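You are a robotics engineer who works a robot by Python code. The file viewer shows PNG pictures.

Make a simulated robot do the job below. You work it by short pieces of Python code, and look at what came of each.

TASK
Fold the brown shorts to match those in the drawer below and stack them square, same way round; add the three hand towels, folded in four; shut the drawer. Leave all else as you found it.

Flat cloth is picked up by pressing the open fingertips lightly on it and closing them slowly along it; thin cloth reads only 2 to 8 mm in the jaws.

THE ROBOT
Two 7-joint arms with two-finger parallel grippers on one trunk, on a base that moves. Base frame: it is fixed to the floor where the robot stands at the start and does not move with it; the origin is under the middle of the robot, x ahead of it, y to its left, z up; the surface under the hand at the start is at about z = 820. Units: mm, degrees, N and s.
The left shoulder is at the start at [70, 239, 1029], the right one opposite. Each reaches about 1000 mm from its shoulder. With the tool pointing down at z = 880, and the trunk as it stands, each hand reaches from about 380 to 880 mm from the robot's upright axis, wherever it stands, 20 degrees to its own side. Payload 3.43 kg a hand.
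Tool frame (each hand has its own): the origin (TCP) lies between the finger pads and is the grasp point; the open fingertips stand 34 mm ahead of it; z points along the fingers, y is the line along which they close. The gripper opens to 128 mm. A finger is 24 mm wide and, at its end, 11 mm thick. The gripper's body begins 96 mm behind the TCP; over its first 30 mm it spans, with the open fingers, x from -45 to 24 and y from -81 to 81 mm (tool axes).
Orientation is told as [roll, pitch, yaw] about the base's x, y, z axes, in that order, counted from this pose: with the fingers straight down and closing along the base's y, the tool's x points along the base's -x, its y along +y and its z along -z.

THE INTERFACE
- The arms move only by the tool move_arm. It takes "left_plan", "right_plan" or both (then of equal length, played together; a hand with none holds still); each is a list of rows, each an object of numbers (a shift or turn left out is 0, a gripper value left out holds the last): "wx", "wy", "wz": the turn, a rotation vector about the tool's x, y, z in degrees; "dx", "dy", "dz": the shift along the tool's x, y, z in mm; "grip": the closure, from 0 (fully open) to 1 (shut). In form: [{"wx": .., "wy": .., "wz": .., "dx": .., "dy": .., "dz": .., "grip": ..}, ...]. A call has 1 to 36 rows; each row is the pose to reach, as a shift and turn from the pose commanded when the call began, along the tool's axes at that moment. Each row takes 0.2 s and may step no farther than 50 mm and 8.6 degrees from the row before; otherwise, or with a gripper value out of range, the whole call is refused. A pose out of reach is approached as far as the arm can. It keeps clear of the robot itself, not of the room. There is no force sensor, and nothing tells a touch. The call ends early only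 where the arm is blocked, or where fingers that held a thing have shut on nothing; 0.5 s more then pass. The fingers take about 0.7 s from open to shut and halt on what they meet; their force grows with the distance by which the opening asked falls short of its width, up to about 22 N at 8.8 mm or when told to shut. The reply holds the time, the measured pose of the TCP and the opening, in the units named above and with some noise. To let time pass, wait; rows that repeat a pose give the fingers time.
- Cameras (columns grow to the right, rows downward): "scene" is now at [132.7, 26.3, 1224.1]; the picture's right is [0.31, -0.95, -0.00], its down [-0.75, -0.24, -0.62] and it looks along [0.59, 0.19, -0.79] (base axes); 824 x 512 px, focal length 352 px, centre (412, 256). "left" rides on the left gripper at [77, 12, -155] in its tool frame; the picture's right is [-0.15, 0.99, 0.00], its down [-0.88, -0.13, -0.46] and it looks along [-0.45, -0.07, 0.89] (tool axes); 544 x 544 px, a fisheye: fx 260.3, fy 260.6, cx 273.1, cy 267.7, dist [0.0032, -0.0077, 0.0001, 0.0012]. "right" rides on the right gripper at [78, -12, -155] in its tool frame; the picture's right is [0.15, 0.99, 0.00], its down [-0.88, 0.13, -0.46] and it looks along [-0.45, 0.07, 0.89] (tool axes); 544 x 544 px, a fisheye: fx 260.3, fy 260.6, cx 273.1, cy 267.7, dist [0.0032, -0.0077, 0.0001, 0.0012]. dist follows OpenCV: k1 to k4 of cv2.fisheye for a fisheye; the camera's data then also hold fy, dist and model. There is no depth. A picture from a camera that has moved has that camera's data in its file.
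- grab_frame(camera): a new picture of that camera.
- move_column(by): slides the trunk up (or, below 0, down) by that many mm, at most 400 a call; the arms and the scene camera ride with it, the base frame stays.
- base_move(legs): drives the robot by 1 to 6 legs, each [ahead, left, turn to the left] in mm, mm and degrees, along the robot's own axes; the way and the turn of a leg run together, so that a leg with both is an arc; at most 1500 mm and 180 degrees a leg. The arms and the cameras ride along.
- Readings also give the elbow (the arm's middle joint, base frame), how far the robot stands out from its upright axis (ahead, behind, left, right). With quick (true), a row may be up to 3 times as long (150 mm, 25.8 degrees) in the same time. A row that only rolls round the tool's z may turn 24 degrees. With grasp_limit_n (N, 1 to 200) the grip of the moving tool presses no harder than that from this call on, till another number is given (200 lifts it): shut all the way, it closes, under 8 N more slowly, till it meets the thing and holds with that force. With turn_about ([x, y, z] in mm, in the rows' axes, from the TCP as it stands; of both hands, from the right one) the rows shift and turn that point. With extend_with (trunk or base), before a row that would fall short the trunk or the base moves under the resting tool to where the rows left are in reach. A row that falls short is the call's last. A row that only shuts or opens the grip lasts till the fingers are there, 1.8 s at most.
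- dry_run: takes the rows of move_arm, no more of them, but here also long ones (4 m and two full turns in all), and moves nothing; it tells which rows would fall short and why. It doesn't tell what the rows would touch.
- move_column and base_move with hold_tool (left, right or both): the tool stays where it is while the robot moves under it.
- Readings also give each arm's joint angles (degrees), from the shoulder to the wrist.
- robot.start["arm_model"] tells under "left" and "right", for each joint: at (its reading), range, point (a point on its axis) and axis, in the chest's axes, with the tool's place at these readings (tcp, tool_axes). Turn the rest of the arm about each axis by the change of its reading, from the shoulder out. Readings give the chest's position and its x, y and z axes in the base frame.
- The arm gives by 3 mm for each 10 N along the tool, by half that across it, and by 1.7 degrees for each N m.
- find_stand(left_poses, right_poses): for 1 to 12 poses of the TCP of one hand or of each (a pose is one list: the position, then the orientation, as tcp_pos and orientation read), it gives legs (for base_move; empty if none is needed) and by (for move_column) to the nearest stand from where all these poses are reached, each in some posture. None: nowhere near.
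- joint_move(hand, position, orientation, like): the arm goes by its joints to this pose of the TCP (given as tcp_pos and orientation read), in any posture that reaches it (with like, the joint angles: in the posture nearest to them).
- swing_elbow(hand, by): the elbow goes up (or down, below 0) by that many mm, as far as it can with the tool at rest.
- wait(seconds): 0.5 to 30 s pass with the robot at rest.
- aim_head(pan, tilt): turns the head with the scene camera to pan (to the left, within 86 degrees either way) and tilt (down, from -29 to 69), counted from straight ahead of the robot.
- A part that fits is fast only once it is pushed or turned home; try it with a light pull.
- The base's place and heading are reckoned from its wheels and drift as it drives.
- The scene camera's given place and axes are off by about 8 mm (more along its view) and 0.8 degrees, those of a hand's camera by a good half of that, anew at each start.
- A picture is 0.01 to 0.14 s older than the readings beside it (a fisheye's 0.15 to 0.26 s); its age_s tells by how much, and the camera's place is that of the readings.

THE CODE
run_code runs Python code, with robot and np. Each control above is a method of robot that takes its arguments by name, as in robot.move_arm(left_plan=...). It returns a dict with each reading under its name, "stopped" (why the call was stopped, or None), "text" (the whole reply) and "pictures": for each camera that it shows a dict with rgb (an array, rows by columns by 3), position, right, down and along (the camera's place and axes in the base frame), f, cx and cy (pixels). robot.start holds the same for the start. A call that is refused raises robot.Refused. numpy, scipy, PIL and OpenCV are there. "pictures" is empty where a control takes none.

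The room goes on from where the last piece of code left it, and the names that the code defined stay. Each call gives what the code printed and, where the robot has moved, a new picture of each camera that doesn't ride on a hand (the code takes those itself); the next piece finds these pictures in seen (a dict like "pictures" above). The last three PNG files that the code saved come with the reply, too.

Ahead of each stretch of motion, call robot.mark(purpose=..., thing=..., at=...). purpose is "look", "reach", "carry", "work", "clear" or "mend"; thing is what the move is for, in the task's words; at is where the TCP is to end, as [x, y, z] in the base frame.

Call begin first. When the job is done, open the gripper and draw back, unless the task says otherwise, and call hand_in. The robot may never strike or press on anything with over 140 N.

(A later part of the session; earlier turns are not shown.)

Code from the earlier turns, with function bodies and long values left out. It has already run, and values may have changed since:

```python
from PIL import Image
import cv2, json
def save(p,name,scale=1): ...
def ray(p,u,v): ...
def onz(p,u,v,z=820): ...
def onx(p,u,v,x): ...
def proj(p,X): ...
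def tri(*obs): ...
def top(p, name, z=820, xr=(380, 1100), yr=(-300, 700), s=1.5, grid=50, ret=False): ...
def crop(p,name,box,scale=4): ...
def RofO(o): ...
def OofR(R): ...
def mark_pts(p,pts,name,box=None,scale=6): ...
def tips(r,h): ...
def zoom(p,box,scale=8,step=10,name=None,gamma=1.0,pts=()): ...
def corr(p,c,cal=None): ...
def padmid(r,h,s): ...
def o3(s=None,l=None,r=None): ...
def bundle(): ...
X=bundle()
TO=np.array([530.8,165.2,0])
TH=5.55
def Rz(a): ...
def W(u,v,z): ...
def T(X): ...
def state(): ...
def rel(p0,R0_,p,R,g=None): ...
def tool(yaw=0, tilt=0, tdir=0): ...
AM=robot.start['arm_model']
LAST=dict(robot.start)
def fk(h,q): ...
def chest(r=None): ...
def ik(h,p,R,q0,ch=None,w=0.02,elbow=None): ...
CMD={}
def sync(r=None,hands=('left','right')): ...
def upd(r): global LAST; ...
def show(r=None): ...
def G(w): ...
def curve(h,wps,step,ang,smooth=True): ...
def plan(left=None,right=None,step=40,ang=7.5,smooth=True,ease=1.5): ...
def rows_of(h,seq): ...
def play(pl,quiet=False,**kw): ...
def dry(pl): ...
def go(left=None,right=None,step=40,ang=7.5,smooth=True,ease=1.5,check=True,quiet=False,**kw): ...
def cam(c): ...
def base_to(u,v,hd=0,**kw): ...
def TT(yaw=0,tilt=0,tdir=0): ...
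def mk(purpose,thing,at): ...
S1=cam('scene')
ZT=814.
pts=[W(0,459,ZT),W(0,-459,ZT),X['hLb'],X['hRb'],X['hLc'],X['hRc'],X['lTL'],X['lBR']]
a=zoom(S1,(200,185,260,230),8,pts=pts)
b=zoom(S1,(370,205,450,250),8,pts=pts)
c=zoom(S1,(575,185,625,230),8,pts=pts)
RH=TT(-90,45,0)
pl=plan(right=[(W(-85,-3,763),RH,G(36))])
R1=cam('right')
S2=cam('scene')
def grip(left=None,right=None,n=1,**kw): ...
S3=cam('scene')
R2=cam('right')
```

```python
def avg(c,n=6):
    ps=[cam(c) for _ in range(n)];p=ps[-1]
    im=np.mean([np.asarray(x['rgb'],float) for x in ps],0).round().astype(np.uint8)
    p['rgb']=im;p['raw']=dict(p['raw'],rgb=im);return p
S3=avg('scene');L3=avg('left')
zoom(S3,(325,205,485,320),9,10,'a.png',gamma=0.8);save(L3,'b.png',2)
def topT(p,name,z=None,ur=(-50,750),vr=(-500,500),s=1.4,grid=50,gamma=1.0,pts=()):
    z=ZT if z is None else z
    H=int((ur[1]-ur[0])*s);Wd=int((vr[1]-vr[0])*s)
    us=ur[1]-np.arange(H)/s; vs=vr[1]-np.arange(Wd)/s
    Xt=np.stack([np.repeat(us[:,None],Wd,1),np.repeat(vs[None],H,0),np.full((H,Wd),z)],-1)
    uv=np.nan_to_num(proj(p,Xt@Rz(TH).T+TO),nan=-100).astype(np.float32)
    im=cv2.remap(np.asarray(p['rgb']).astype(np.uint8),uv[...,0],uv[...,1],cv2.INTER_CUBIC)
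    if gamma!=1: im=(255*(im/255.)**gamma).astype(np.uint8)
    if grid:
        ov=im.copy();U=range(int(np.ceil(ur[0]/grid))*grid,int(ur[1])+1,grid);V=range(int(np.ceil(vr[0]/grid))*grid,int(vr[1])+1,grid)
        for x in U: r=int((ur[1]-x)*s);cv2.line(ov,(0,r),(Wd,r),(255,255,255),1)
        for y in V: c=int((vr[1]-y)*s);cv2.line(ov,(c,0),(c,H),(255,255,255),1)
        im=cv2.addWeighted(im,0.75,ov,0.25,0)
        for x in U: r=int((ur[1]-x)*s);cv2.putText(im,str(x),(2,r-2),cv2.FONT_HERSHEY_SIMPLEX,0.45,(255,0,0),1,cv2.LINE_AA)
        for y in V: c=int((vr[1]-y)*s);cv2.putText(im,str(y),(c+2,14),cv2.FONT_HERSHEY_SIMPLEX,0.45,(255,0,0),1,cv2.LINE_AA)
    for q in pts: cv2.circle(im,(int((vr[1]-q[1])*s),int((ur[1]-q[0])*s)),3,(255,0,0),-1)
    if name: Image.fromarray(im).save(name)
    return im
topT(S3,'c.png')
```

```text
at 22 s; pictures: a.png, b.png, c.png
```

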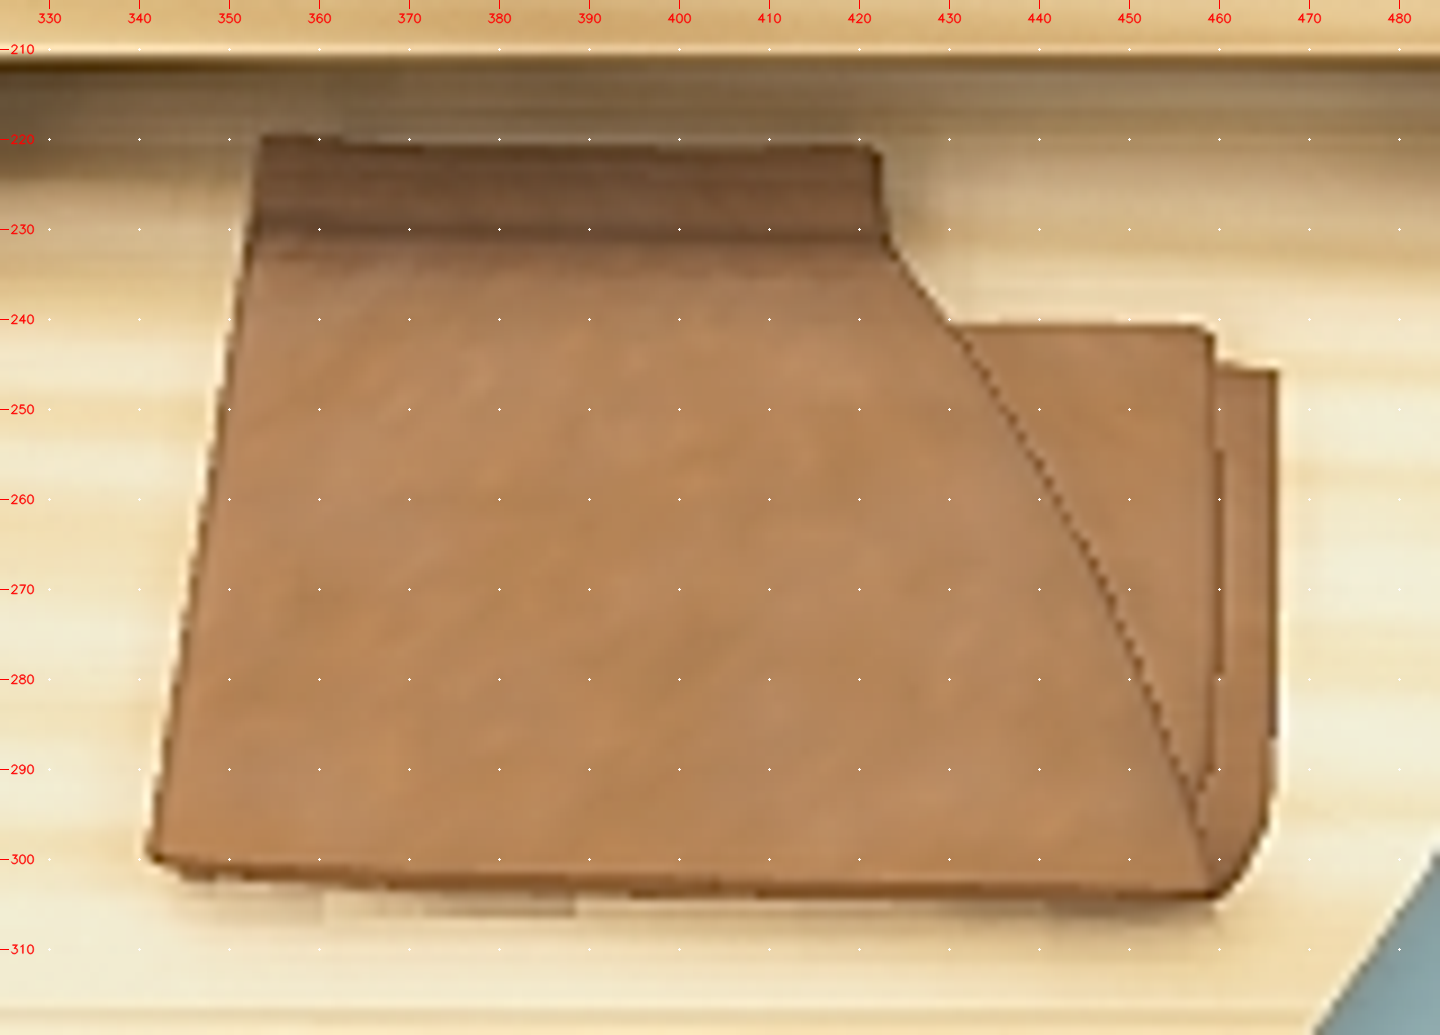

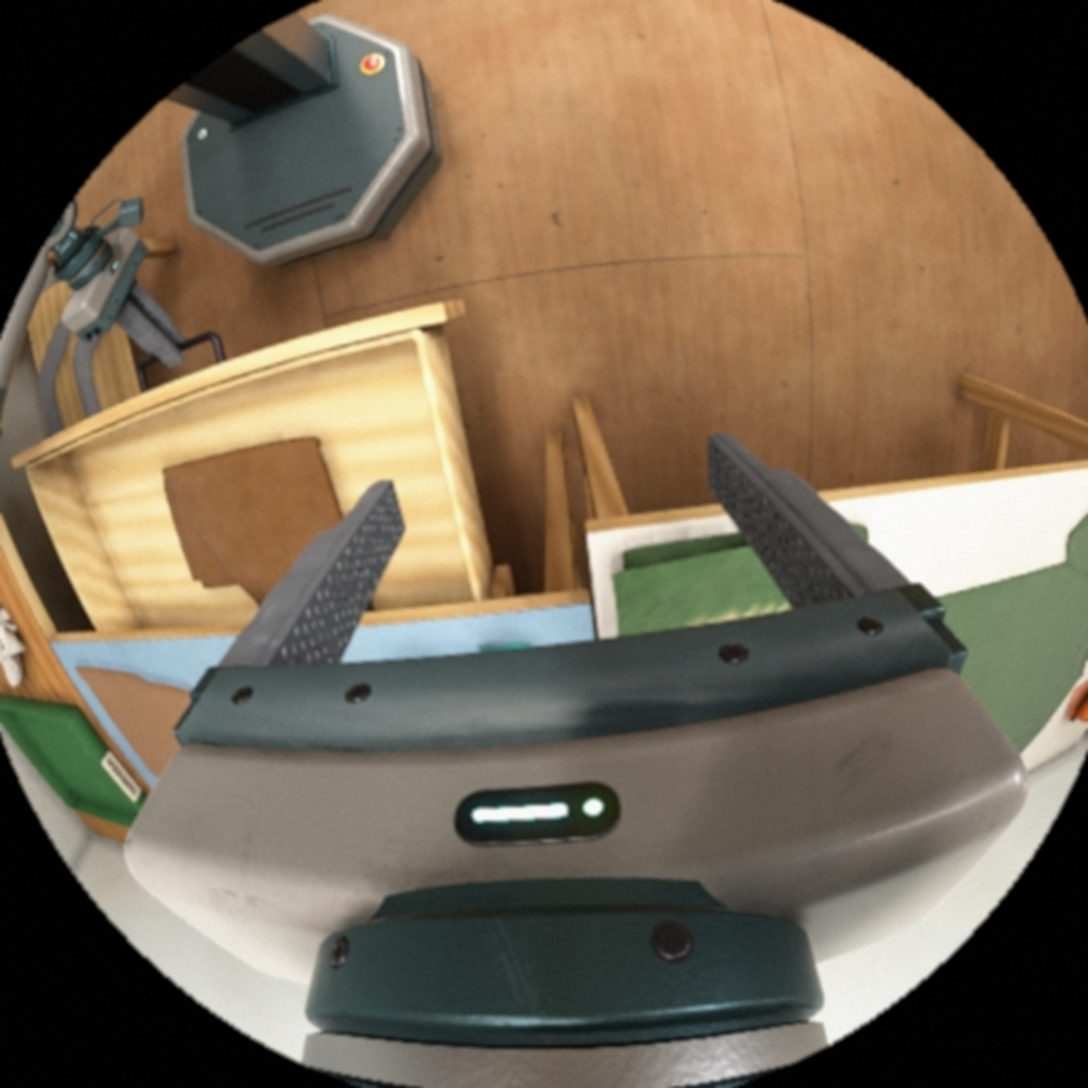

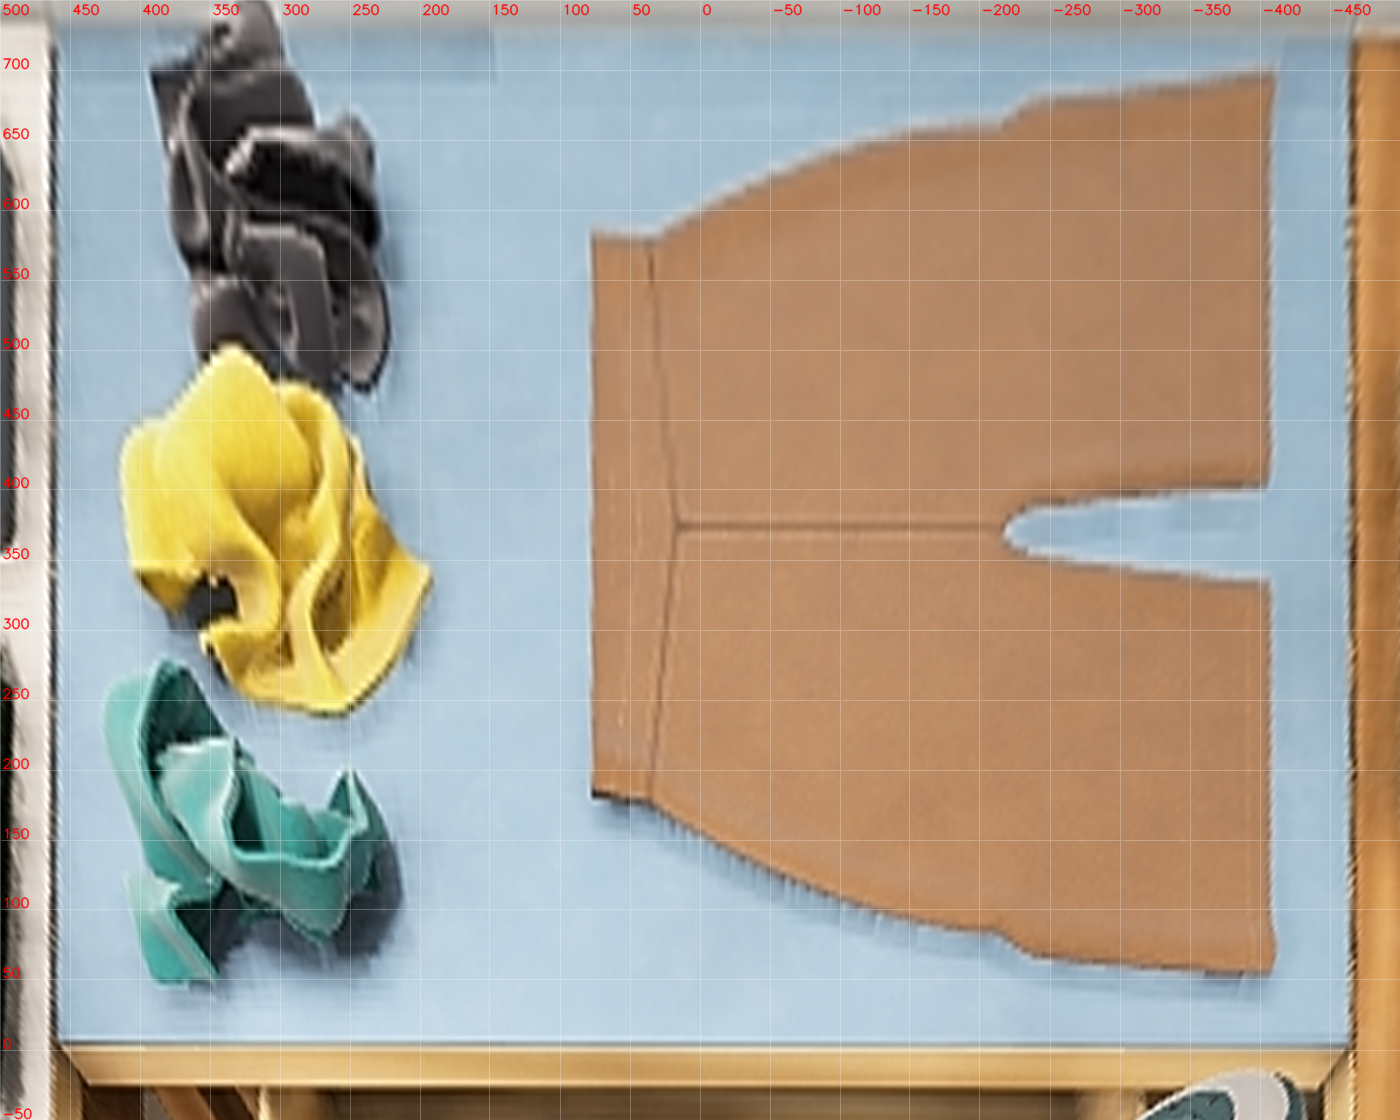

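```python
zoom(L3,(0,140,260,330),5.5,10,'a.png',gamma=0.9)
zoom(S3,(210,200,400,370),7,10,'b.png',gamma=1.3)
```

```text
at 22 s; pictures: a.png, b.png
```

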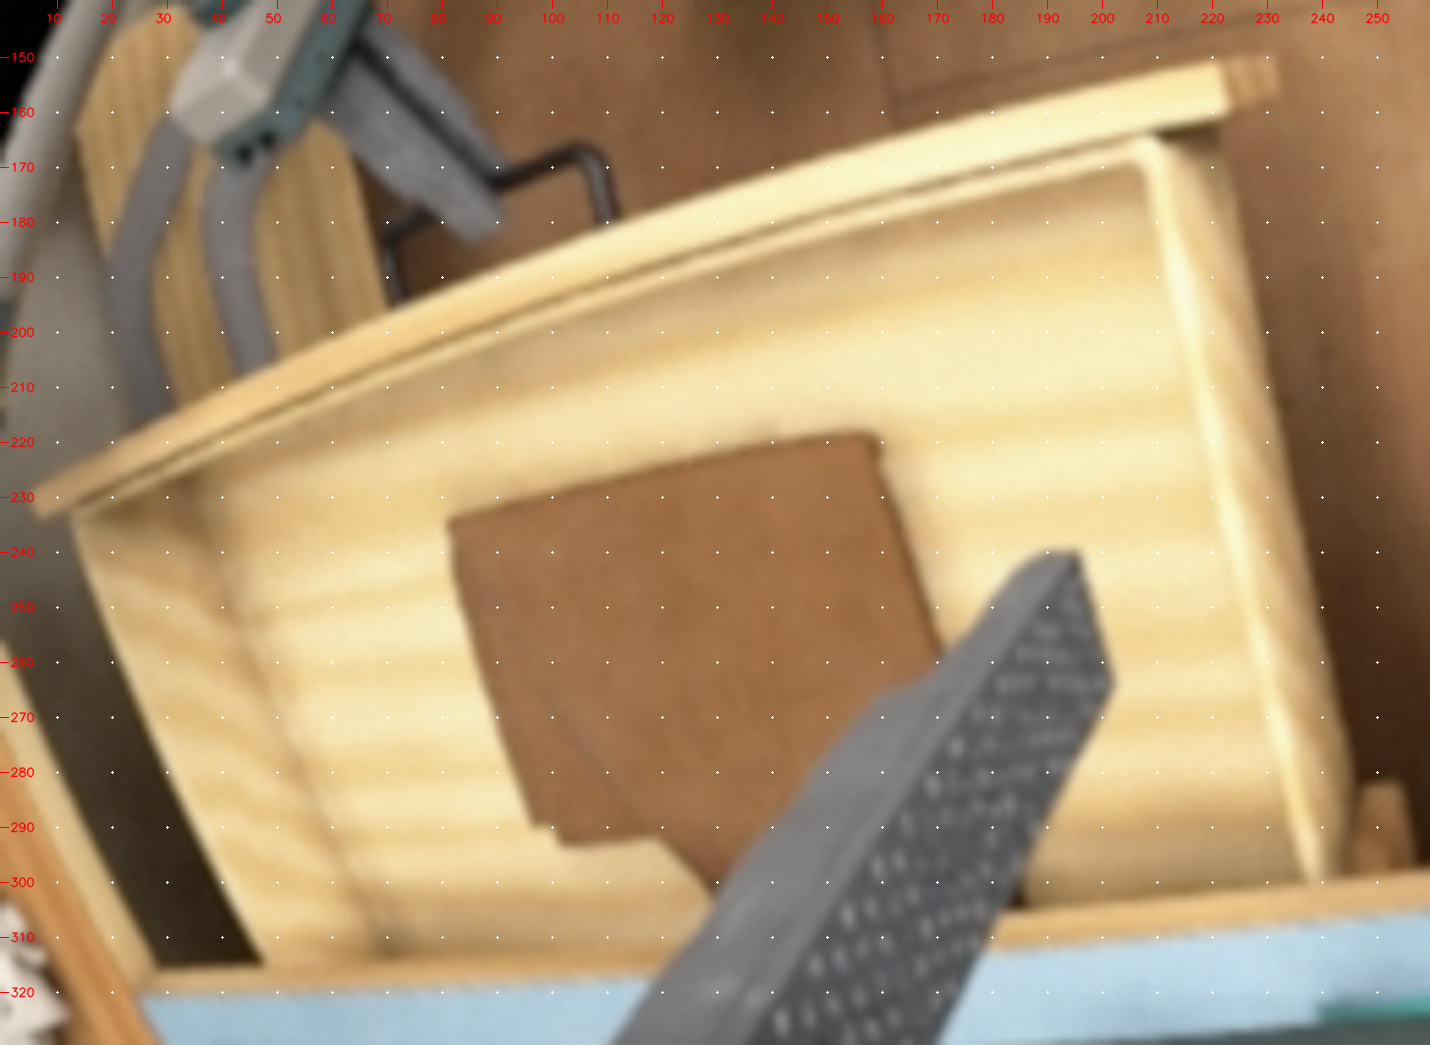

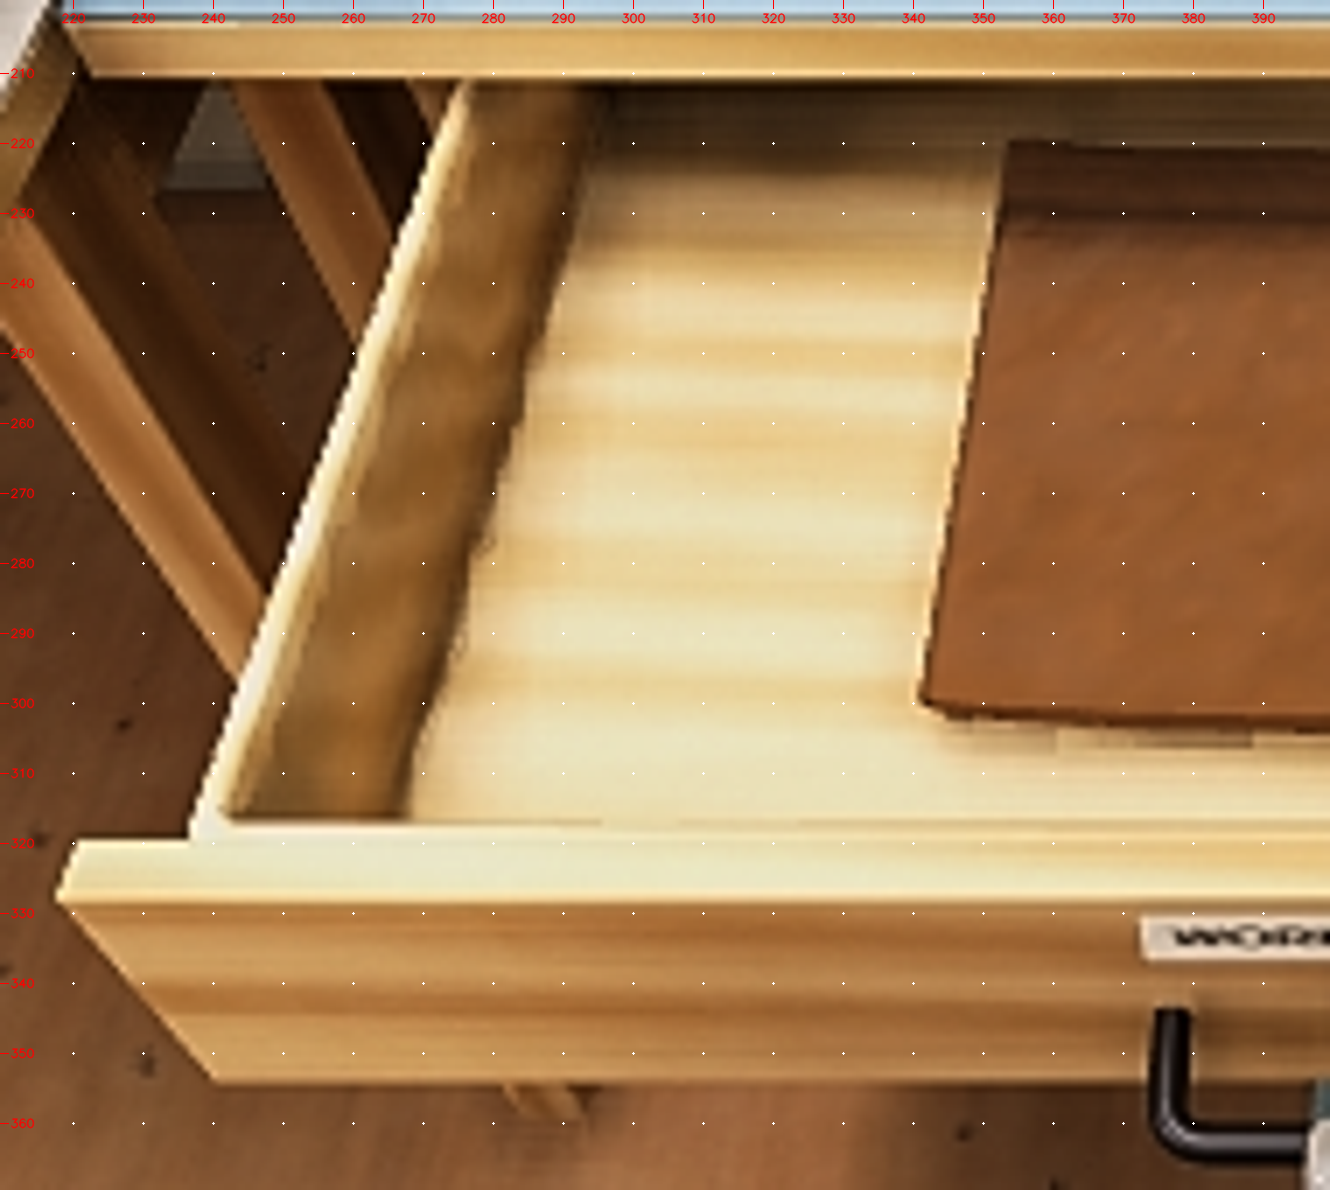

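```python
show()
for n,a,b in[('ref front-left',(341,299.5),(159.5,218)),('ref front-right',(461,303.5),(81,234)),('ref hem outer',(466.5,245.5),(96.5,290)),('ref hem inner',(459,240.8),(101.5,293.5)),
  ('panel top front-left',(217.3,328),(221.3,150.6)),('panel top back-left',(220.5,319.5),(222.7,160)),('panel bottom front-left',(240.3,354),(231,149.8)),('box inner top corner',(241.5,316),(207,169))]:
    Y,e=tri((S3,*a),(L3,*b));print(n,T(Y),e)
for z in(660,670):
    print(z,[T(onz(S3,*uv,z))[:2].round() for uv in[(353.5,219.7),(422,221),(423,231.5),(341,299.5),(461,303.5),(466.5,245.5),(459,240.8),(268,316),(295,215)]])
topT(S3,'a.png',z=665,ur=(-350,200),vr=(-400,400),s=1.7)
```

```text
left T [-228.1  447.1 1099.7] o [-0.2  0.2 -0.1] w 127.9 q [-31. 126.  30. 102. 119. -78.  27.] elbowT [-542.  571. 1392.]
right T [-366.6   -2.   730.4] o [ 45.6   0.1 -89.8] w 11.7 q [  68.    2. -129.  128. -163.  110.   47.] elbowT [-312. -233. 1002.]
t 22.3 baseT [-774.2   -4.4] 0.2 chest z 1178.1 stopped None
ref front-left [-188.   159.7  688.1] [0.8, 0.8]
ref front-right [-197.7 -116.8  684.4] [0.2, 0.2]
ref hem outer [ -14.  -149.1  680.5] [1.8, 1.8]
ref hem inner [  -1.7 -129.7  685.1] [1.5, 1.5]
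panel top front-left [-309.9  361.6  781.2] [1.9, 1.9]
panel top back-left [-292.3  361.2  782.2] [1.9, 1.9]
panel bottom front-left [-309.6  360.6  667.1] [2.6, 2.6]
box inner top corner [-281.2  327.3  775.6] [1.6, 1.6]
660 [array([102., 165.]), array([ 97., -34.]), array([ 55., -35.]), array([-171.,  167.]), array([-183., -121.]), array([   2., -153.]), array([  19., -134.]), array([-216.,  330.]), array([122., 339.])]
670 [array([ 92., 163.]), array([ 86., -33.]), array([ 45., -35.]), array([-177.,  164.]), array([-189., -119.]), array([  -7., -150.]), array([  10., -132.]), array([-221.,  326.]), array([112., 334.])]
at 22 s; pictures: a.png
```

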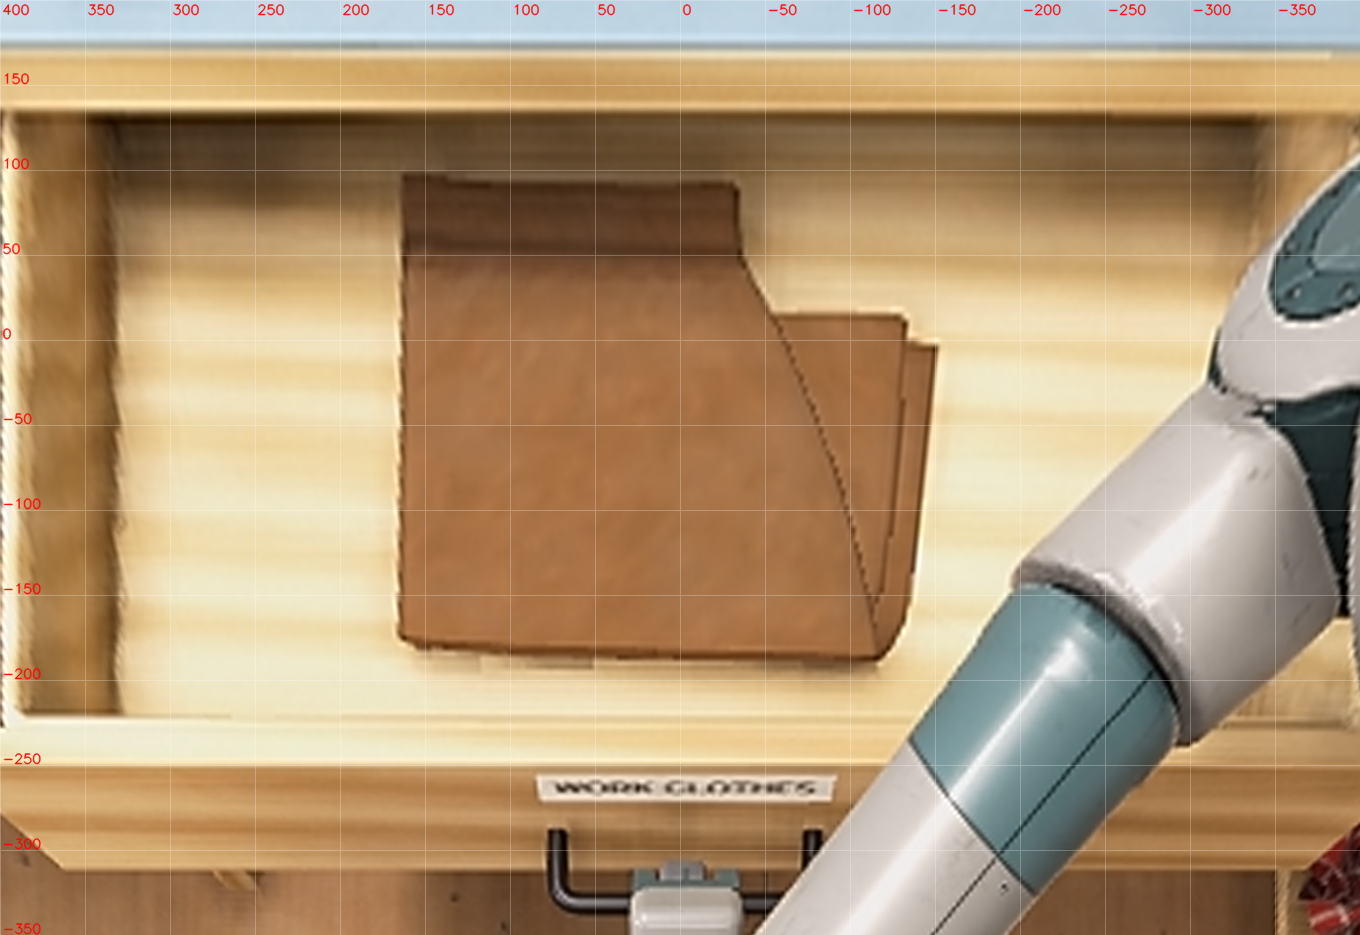

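```python
print(dry(plan(right=[(W(-470,-3,729),)])))
mk('work','drawer',W(-469,-3,729))
for u in(-389,-409,-429,-449,-469):
    pl=plan(right=[(W(u,-3,729),)],step=20,ease=0)
    if not dry(pl): break
    play(pl,quiet=True);p=T(LAST['right_tcp_pos']);print(u,p,LAST['right_orientation'],LAST['right_grip_width'],LAST['right_joint angles'])
    if p[0]-u>5.5: break
S4=avg('scene');L4=avg('left');save(L4,'a.png',2);zoom(cam('right'),(180,120,430,400),3,20,'b.png')
```

```text
True
-389 [-386.5   -1.9  730.4] [45.6, 0.1, -84.2] 11.7 [68.9, -1.4, -132.1, 129.1, -160.9, 112.6, 52.3]
-409 [-406.5   -1.8  730.4] [45.6, 0.1, -84.2] 11.7 [69.1, -4.7, -134.7, 130.2, -158.8, 114.6, 57.2]
-429 [-426.9   -1.8  730.5] [45.6, 0.1, -84.2] 11.7 [70.1, -9.6, -138.6, 131.2, -155.1, 115.6, 64.7]
!!! stopped/short None 15.5 time_s: 25.6
left_tcp_pos: [261.8, 587.6, 1099.6]
left_orientation: [-0.2, 0.2, 5.4]
left_grip_width: 127.9
left_joint angles: [-30.5, 126.1, 29.4, 101.9, 119.0, -78.2, 27.3]
left_elbow: [-65.0, 682.0, 1393.0]
right_tcp_pos: [99.1, 120.6, 732.8]
right_orientation: [47.5, -0.1, -84.3]
right_grip_width: 12.0
right_joint angles: [72.1, -15.4, -143.0, 131.5, -150.8, 116.4, 72.9]
right_elbow: [221.0, 23.0, 1029.0]
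right joints allow a turn about the tool's z of: [100.0, -250.0]
trunk travel left (down, up): [-659.0, 281.0]
robot x, y, heading: [-237.8, 88.5, 5.2]
stands out: [600.0, 300.0, 670.0, 3
left T [-226.9  446.4 1099.6] o [-0.2  0.2 -0.1] w 127.9 q [-30. 126.  29. 102. 119. -78.  27.] elbowT [-543.  572. 1393.]
right T [-434.    -2.6  732.8] o [ 47.5  -0.1 -89.8] w 12.0 q [  72.  -15. -143.  132. -151.  116.   73.] elbowT [-322. -112. 1029.]
t 25.6 baseT [-772.4   -2. ] -0.3 chest z 1179.1 stopped None
Traceback (most recent call last):
  File "code18", line 7, in <module>
    play(pl,quiet=True);p=T(LAST['right_tcp_pos']);print(u,p,LAST['right_orientation'],LAST['right_grip_width'],LAST['right_joint angles'])
    ~~~~^^^^^^^^^^^^^^^
  File "code10", line 74, in play
    print('!!! stopped/short',r['stopped'],round(err,1),r['text'][:600]);sync(r,tuple(pl));show();raise RuntimeError('move ended short')
                                                                                                  ^^^^^^^^^^^^^^^^^^^^^^^^^^^^^^^^^^^^^^
RuntimeError: move ended short
at 26 s; pictures: scene
```

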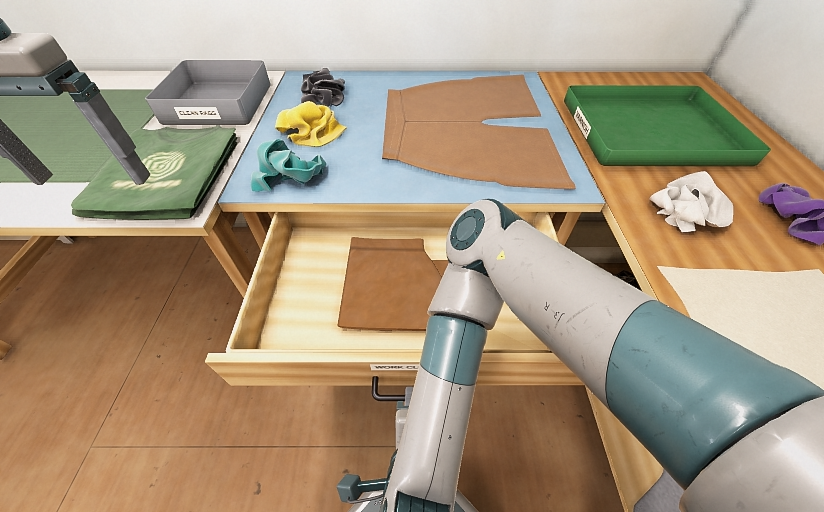

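```python
print(LAST['text'])
S4=avg('scene');L4=avg('left');save(L4,'a.png',2);zoom(cam('right'),(180,120,430,400),3,20,'b.png')
topT(S4,'c.png',z=684,ur=(-400,200),vr=(-400,400),s=1.7)
```

```text
time_s: 25.6
left_tcp_pos: [261.8, 587.6, 1099.6]
left_orientation: [-0.2, 0.2, 5.4]
left_grip_width: 127.9
left_joint angles: [-30.5, 126.1, 29.4, 101.9, 119.0, -78.2, 27.3]
left_elbow: [-65.0, 682.0, 1393.0]
right_tcp_pos: [99.1, 120.6, 732.8]
right_orientation: [47.5, -0.1, -84.3]
right_grip_width: 12.0
right_joint angles: [72.1, -15.4, -143.0, 131.5, -150.8, 116.4, 72.9]
right_elbow: [221.0, 23.0, 1029.0]
right joints allow a turn about the tool's z of: [100.0, -250.0]
trunk travel left (down, up): [-659.0, 281.0]
robot x, y, heading: [-237.8, 88.5, 5.2]
stands out: [600.0, 300.0, 670.0, 310.0]
chest position: [-231.1, 89.7, 1179.1]
chest axes: [[0.9954, 0.0953, -0.0061], [-0.0953, 0.9954, -0.0025], [0.0058, 0.003, 1.0]]
head pan, tilt: [0.0, 50.0]
at 26 s; pictures: a.png, b.png, c.png
```

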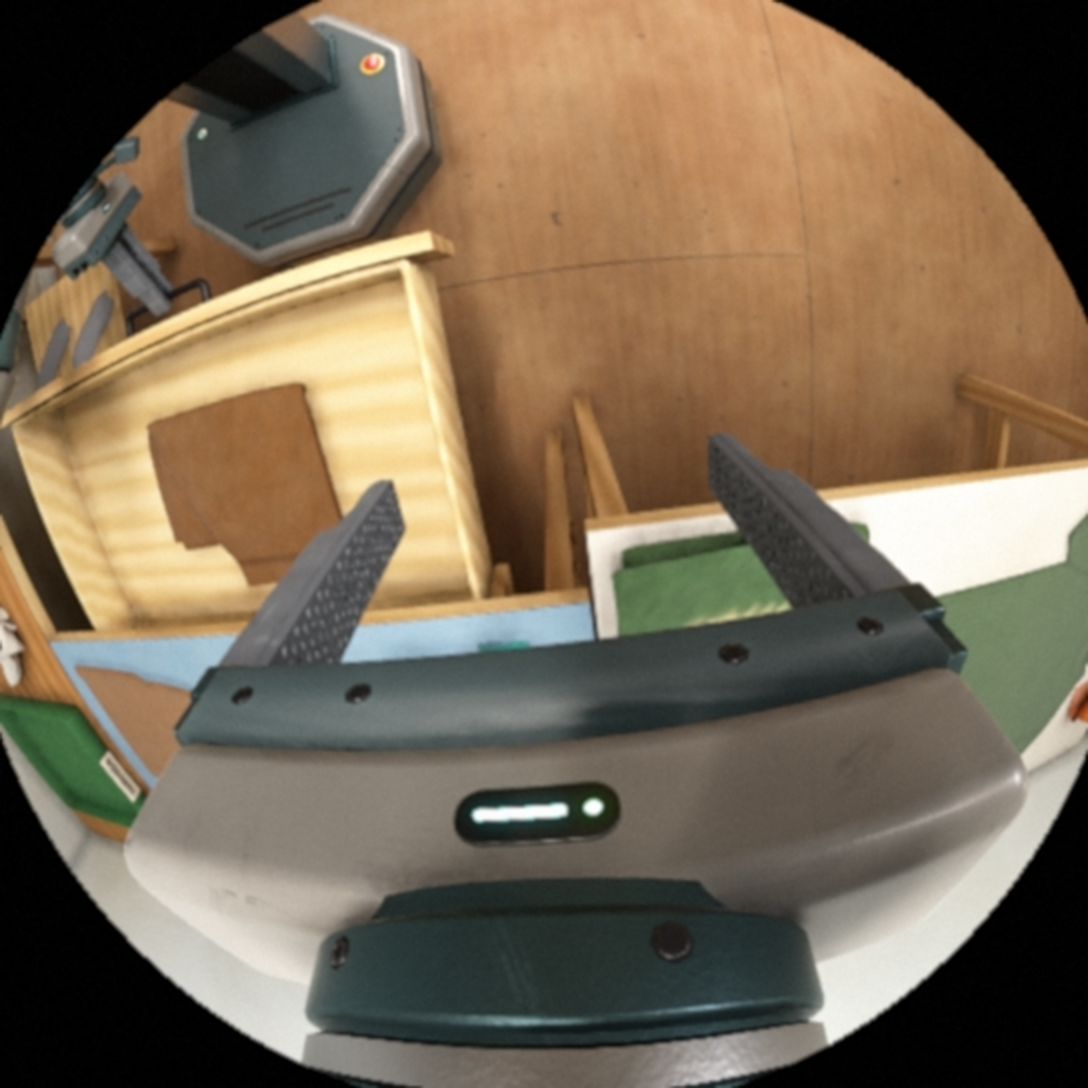

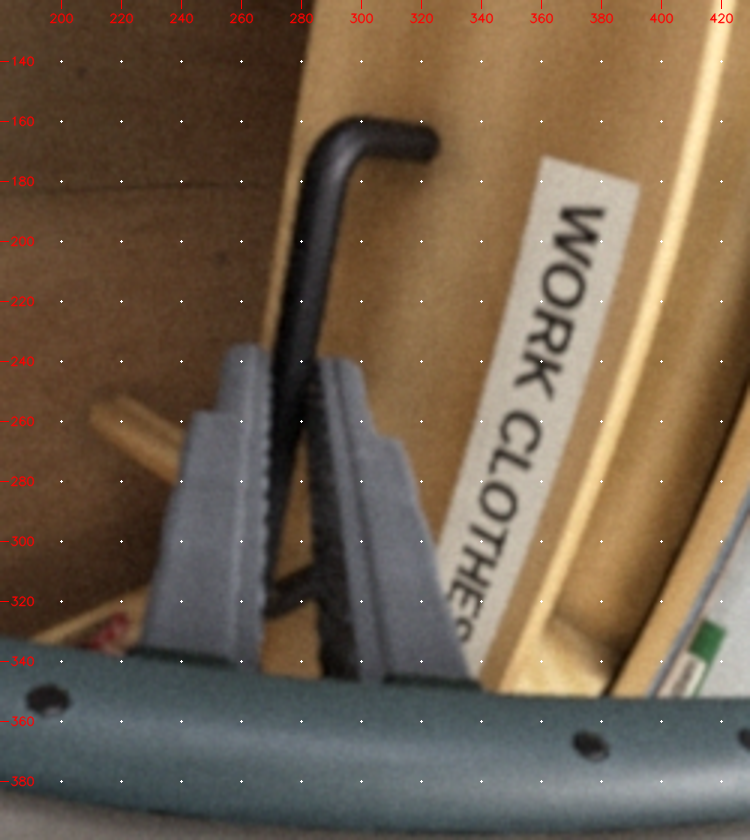

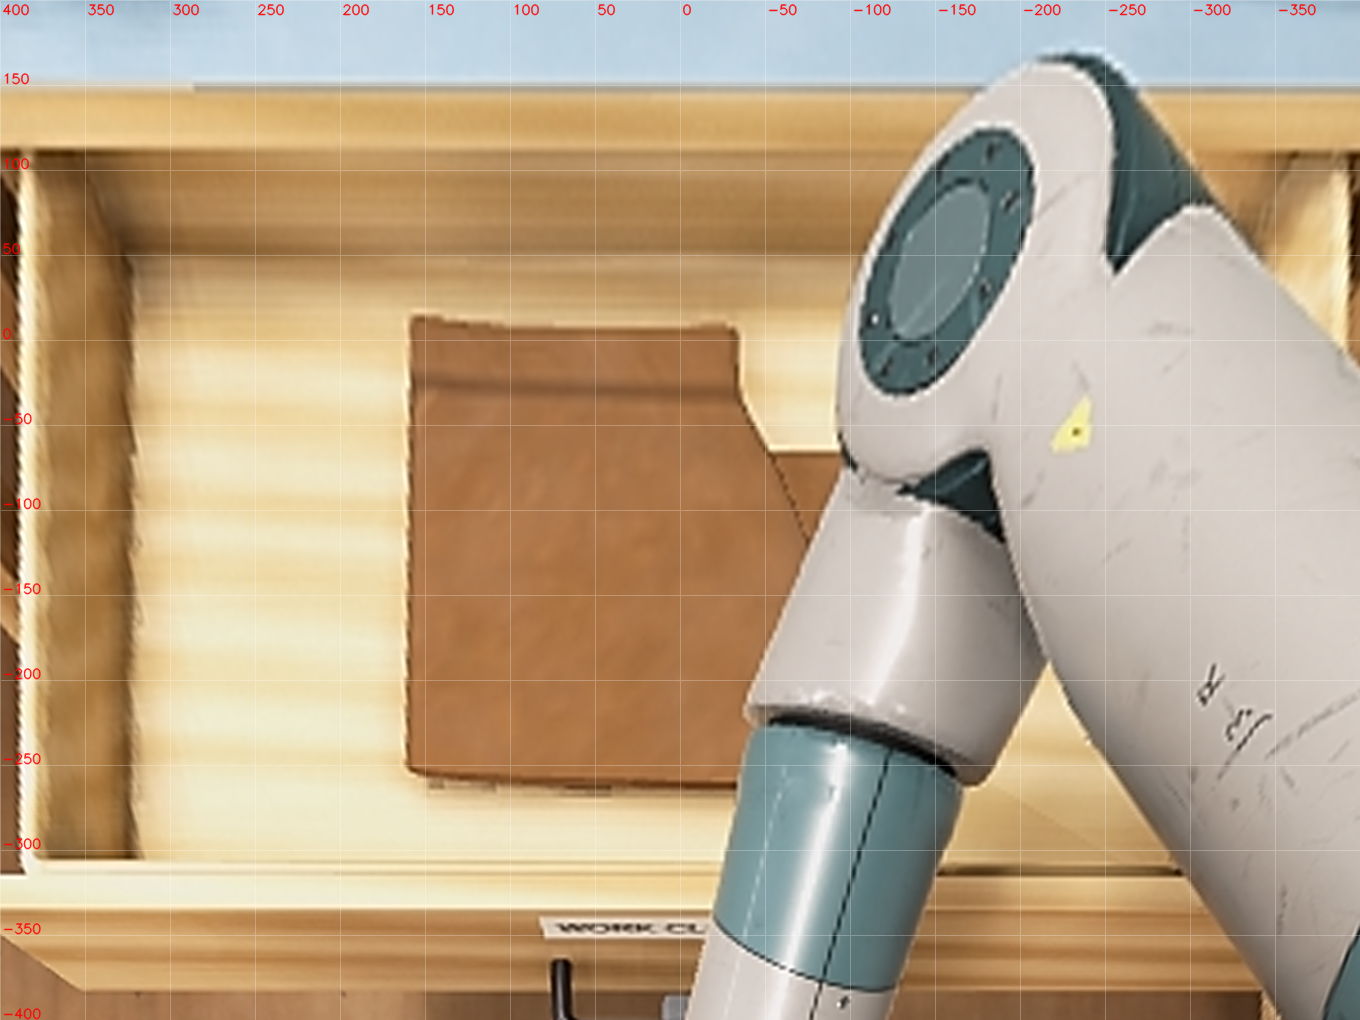

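```python
REF=dict(S3=S3,S4=S4,L4=L4)
CMD['right']=(W(-449,-3,729),RH,1.0)
mk('work','drawer',W(-62,-3,729))
pl=plan(right=[(W(-62,-3,729),)],step=30,ease=2.5);print(dry(pl))
r=upd(robot.move_arm(right_plan=rows_of('right',pl['right'])));show();sync()
zoom(cam('right'),(180,120,430,400),3,20,'b.png')
```

```text
True
left T [-229.2  446.6 1100.7] o [-0.2  0.1 -0. ] w 127.9 q [-31. 126.  30. 101. 119. -78.  27.] elbowT [-542.  571. 1391.]
right T [-67.8  -3.8 731.9] o [ 44.8  -0.3 -90. ] w 11.7 q [  86.    4. -131.   90. -148.   61.   31.] elbowT [-277. -254. 1126.]
t 29.2 baseT [-776.    -7.4] 0.2 chest z 1176.3 stopped None
at 29 s; pictures: scene, b.png
```

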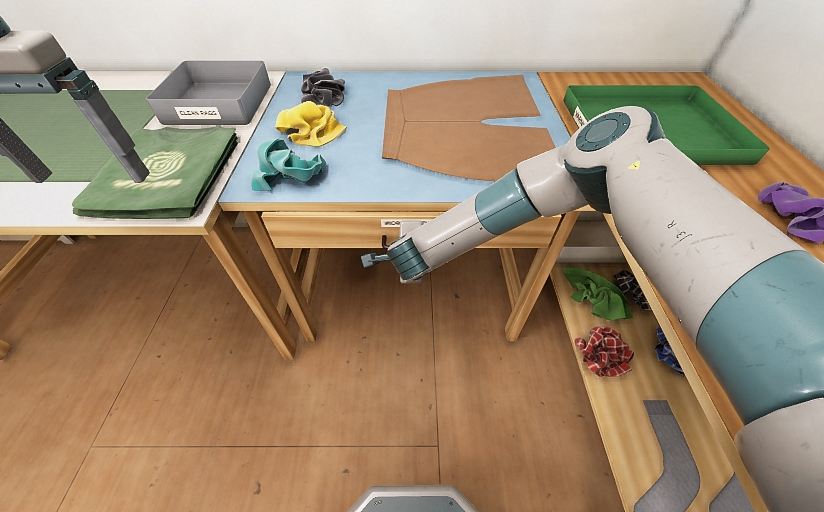

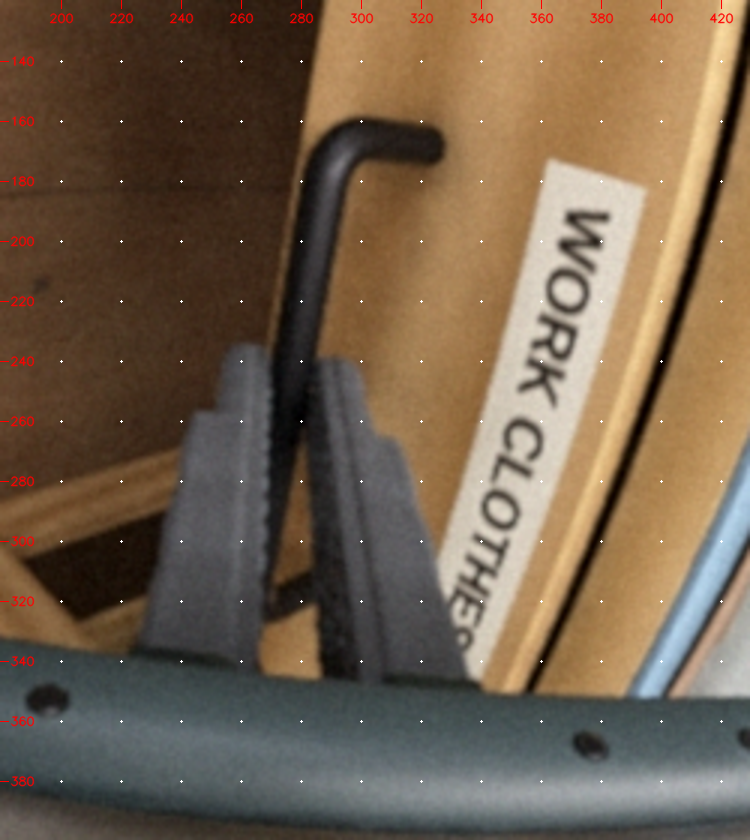

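```python
def vch(u,v,z,hd=0): return (W(u+4,v,z),Rz(TH+hd))
def tipT(u,v,z,R): return W(u,v,z)-R[:,2]*34
rng=np.random.default_rng(0)
def sols(h,p,R,ch,n=40):
    rg=np.array(AM[h]['range']);out=[]
    for _ in range(n):
        q,e,el=ik(h,p,R,rng.uniform(rg[:,0],rg[:,1]),ch,w=0.002)
        if e<1: out.append((float(np.min(np.minimum(q-rg[:,0],rg[:,1]-q))),q,el))
    return sorted(out,key=lambda x:-x[0])
ch=vch(-220,-90,1178)
for h,p,R in(('left',W(330,200,950),TT(0)),('right',W(330,-380,950),TT(0))):
    print(h)
    for m,q,el in sols(h,p,R,ch)[:8]: print(round(m),q.round(),T(el).round())
```

```text
left
31 [ 105.   52. -110.  113.  -84.   79. -121.] [ 131.  467. 1246.]
29 [ 97.  53. -98. 113.  93. -86.  59.] [ 131.  472. 1208.]
26 [ 113.   50. -121.  113.  -81.   73. -122.] [ 131.  456. 1282.]
19 [ 84.  53. -80. 113.  88. -96.  59.] [ 132.  472. 1154.]
14 [  76.   52.  -70.  113.  -94.  101. -121.] [ 133.  467. 1122.]
7 [ -59.  134.   48.  113.  -77.   65. -124.] [ 133.  439. 1322.]
3 [-63. 132.  53. 113. 101. -69.  57.] [ 132.  448. 1302.]
3 [  64.   48.  -53.  113.   80. -112.   58.] [ 135.  449. 1065.]
right
31 [ 102.   52. -105.  113.  -85.   82. -121.] [ 132. -651. 1230.]
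31 [ 106.   52. -111.  113.   96.  -79.   59.] [ 132. -647. 1247.]
25 [ 113.   49. -122.  113.   99.  -72.   58.] [ 133. -637. 1283.]
21 [ 116.   48. -126.  113.  -79.   70. -122.] [ 133. -631. 1298.]
20 [  85.   53.  -82.  113.  -91.   95. -120.] [ 133. -653. 1157.]
3 [ -49.  144.   30.  113.  -67.   51. -129.] [ 138. -569. 1390.]
3 [ 127.   40. -144.  113.  -71.   56. -126.] [ 136. -591. 1366.]
3 [ 127.   40. -144.  113.  109.  -56.   54.] [ 136. -591. 1366.]
at 29 s; pictures: none, as the robot has not moved
```

```python
def chain(h,poses,q,ch):
    rg=np.array(AM[h]['range']);out=[]
    for p,R in poses:
        q,e,el=ik(h,p,R,q,ch);out.append((e,q,el))
    return out
for D,cz in((170,1178),(220,1178),(220,1130),(270,1130)):
  for lean in(0,15,25):
    ch=vch(-D,-90,cz)
    Ra=TT(-180,lean,0);Rb=TT(-180,0,0)
    o=chain('right',[(tipT(680,-385,814,Ra),Ra),(tipT(380,-385,1050,Rb),Rb),(tipT(70,-385,825,Rb),Rb)],[100,30,-100,90,-85,85,40],ch)
    Ra=TT(0,lean*0,0);Rb=TT(0,0,0)
    o2=chain('left',[(tipT(565,55,814,Ra),Ra),(tipT(380,55,980,Rb),Rb),(tipT(195,55,825,Rb),Rb)],[97,40,-98,100,93,-86,40],ch)
    print(D,cz,lean,[round(x[0]) for x in o],o[0][1].round(),o[2][1].round(),[round(x[0]) for x in o2])
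```

```text
170 1178 0 [13, 0, 87] [ 83.   8. -97.  10. -84.  80.   2.] [ 112.   63. -144.  141.  -90.   61.   68.] [0, 0, 5]
170 1178 15 [0, 0, 87] [  86.   26. -101.   51.  -91.   64.   27.] [ 112.   63. -144.  141.  -90.   61.   68.] [0, 0, 5]
170 1178 25 [0, 0, 87] [  86.   33. -103.   66. -104.   55.   40.] [ 112.   63. -144.  141.  -90.   61.   68.] [0, 0, 5]
220 1178 0 [45, 0, 57] [ 83.   8. -97.  10. -84.  73.   2.] [ 114.   58. -144.  141.  -94.   60.   74.] [0, 0, 0]
220 1178 15 [1, 0, 57] [ 83.   9. -97.  11. -84.  66.   2.] [ 115.   58. -144.  141.  -94.   60.   74.] [0, 0, 0]
220 1178 25 [0, 0, 57] [  84.   25. -102.   47.  -96.   54.   27.] [ 115.   58. -144.  141.  -94.   59.   74.] [0, 0, 0]
220 1130 0 [42, 0, 64] [ 87.   8. -97.  10. -84.  77.   2.] [ 124.   59. -144.  141.  -82.   63.   68.] [0, 0, 0]
220 1130 15 [0, 0, 64] [ 87.  14. -98.  22. -85.  69.   9.] [ 124.   59. -144.  141.  -82.   63.   68.] [0, 0, 0]
220 1130 25 [0, 0, 64] [  88.   26. -101.   50.  -95.   58.   28.] [ 124.   59. -144.  141.  -82.   63.   68.] [0, 0, 0]
270 1130 0 [75, 0, 33] [ 86.   8. -94.  10. -88.  70.   2.] [ 104.   65. -116.  141.  -89.   78.   74.] [3, 0, 0]
270 1130 15 [31, 0, 33] [ 85.   8. -92.  10. -89.  64.   2.] [ 104.   64. -116.  141.  -89.   78.   74.] [3, 0, 0]
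270 1130 25 [2, 0, 33] [ 85.   9. -97.  10. -84.  58.   2.] [ 115.   62. -129.  141.  -88.   71.   74.] [3, 0, 0]
at 29 s; pictures: none, as the robot has not moved
```

```python
CMD['right']=(CMD['right'][0],CMD['right'][1],1.0)
mk('clear','drawer handle',W(-200,-330,1000))
grip(right=G(40))
go(right=[(W(-115,-4,779),RH,G(40)),(W(-170,-150,900),TT(-130,35,0),G(55)),(W(-170,-400,1010),TT(-180,20,0),G(64))],step=45)
print('legs',T(onz(S1,516,341,0)),T(onz(S1,506,337,0)),T(onz(S1,314,341,0)),'base',T(onz(S1,371,486,270)),T(onz(S1,456,486,270)))
mk('reach','brown shorts',W(400,-480,1010))
base_to(-200,-80,0)
S5=avg('scene');topT(S5,'a.png')
```

```text
left T [-228.5  445.4 1100.2] o [-0.1  0.2 -0.1] w 127.9 q [-31. 126.  29. 101. 119. -78.  27.] elbowT [-541.  572. 1392.]
right T [-166.8 -402.3 1005.8] o [  -0.3   20.2 -180.2] w 64.7 q [ 111.   66. -109.  113.  -97.   73.   49.] elbowT [-510. -622. 1243.]
t 34.0 baseT [-776.    -7.4] 0.2 chest z 1178.8 stopped None
legs [  44.9 -445.5    0. ] [  63.5 -406.3    0. ] [ 47.3 411.1   0. ] base [-503.3  104.9  270. ] [-503.8 -120.4  270. ]
left T [ 359.4  367.6 1100.3] o [-0.1  0.3 -0.5] w 127.9 q [-31. 126.  29. 102. 119. -78.  27.] elbowT [  45.  497. 1392.]
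right T [ 416.4 -480.1 1005.2] o [  -0.3   20.1 -180.6] w 64.7 q [ 111.   66. -109.  114.  -97.   73.   49.] elbowT [  71. -698. 1243.]
t 37.7 baseT [-188.9  -81.7] -0.3 chest z 1178.8 stopped None
at 38 s; pictures: scene, a.png
```

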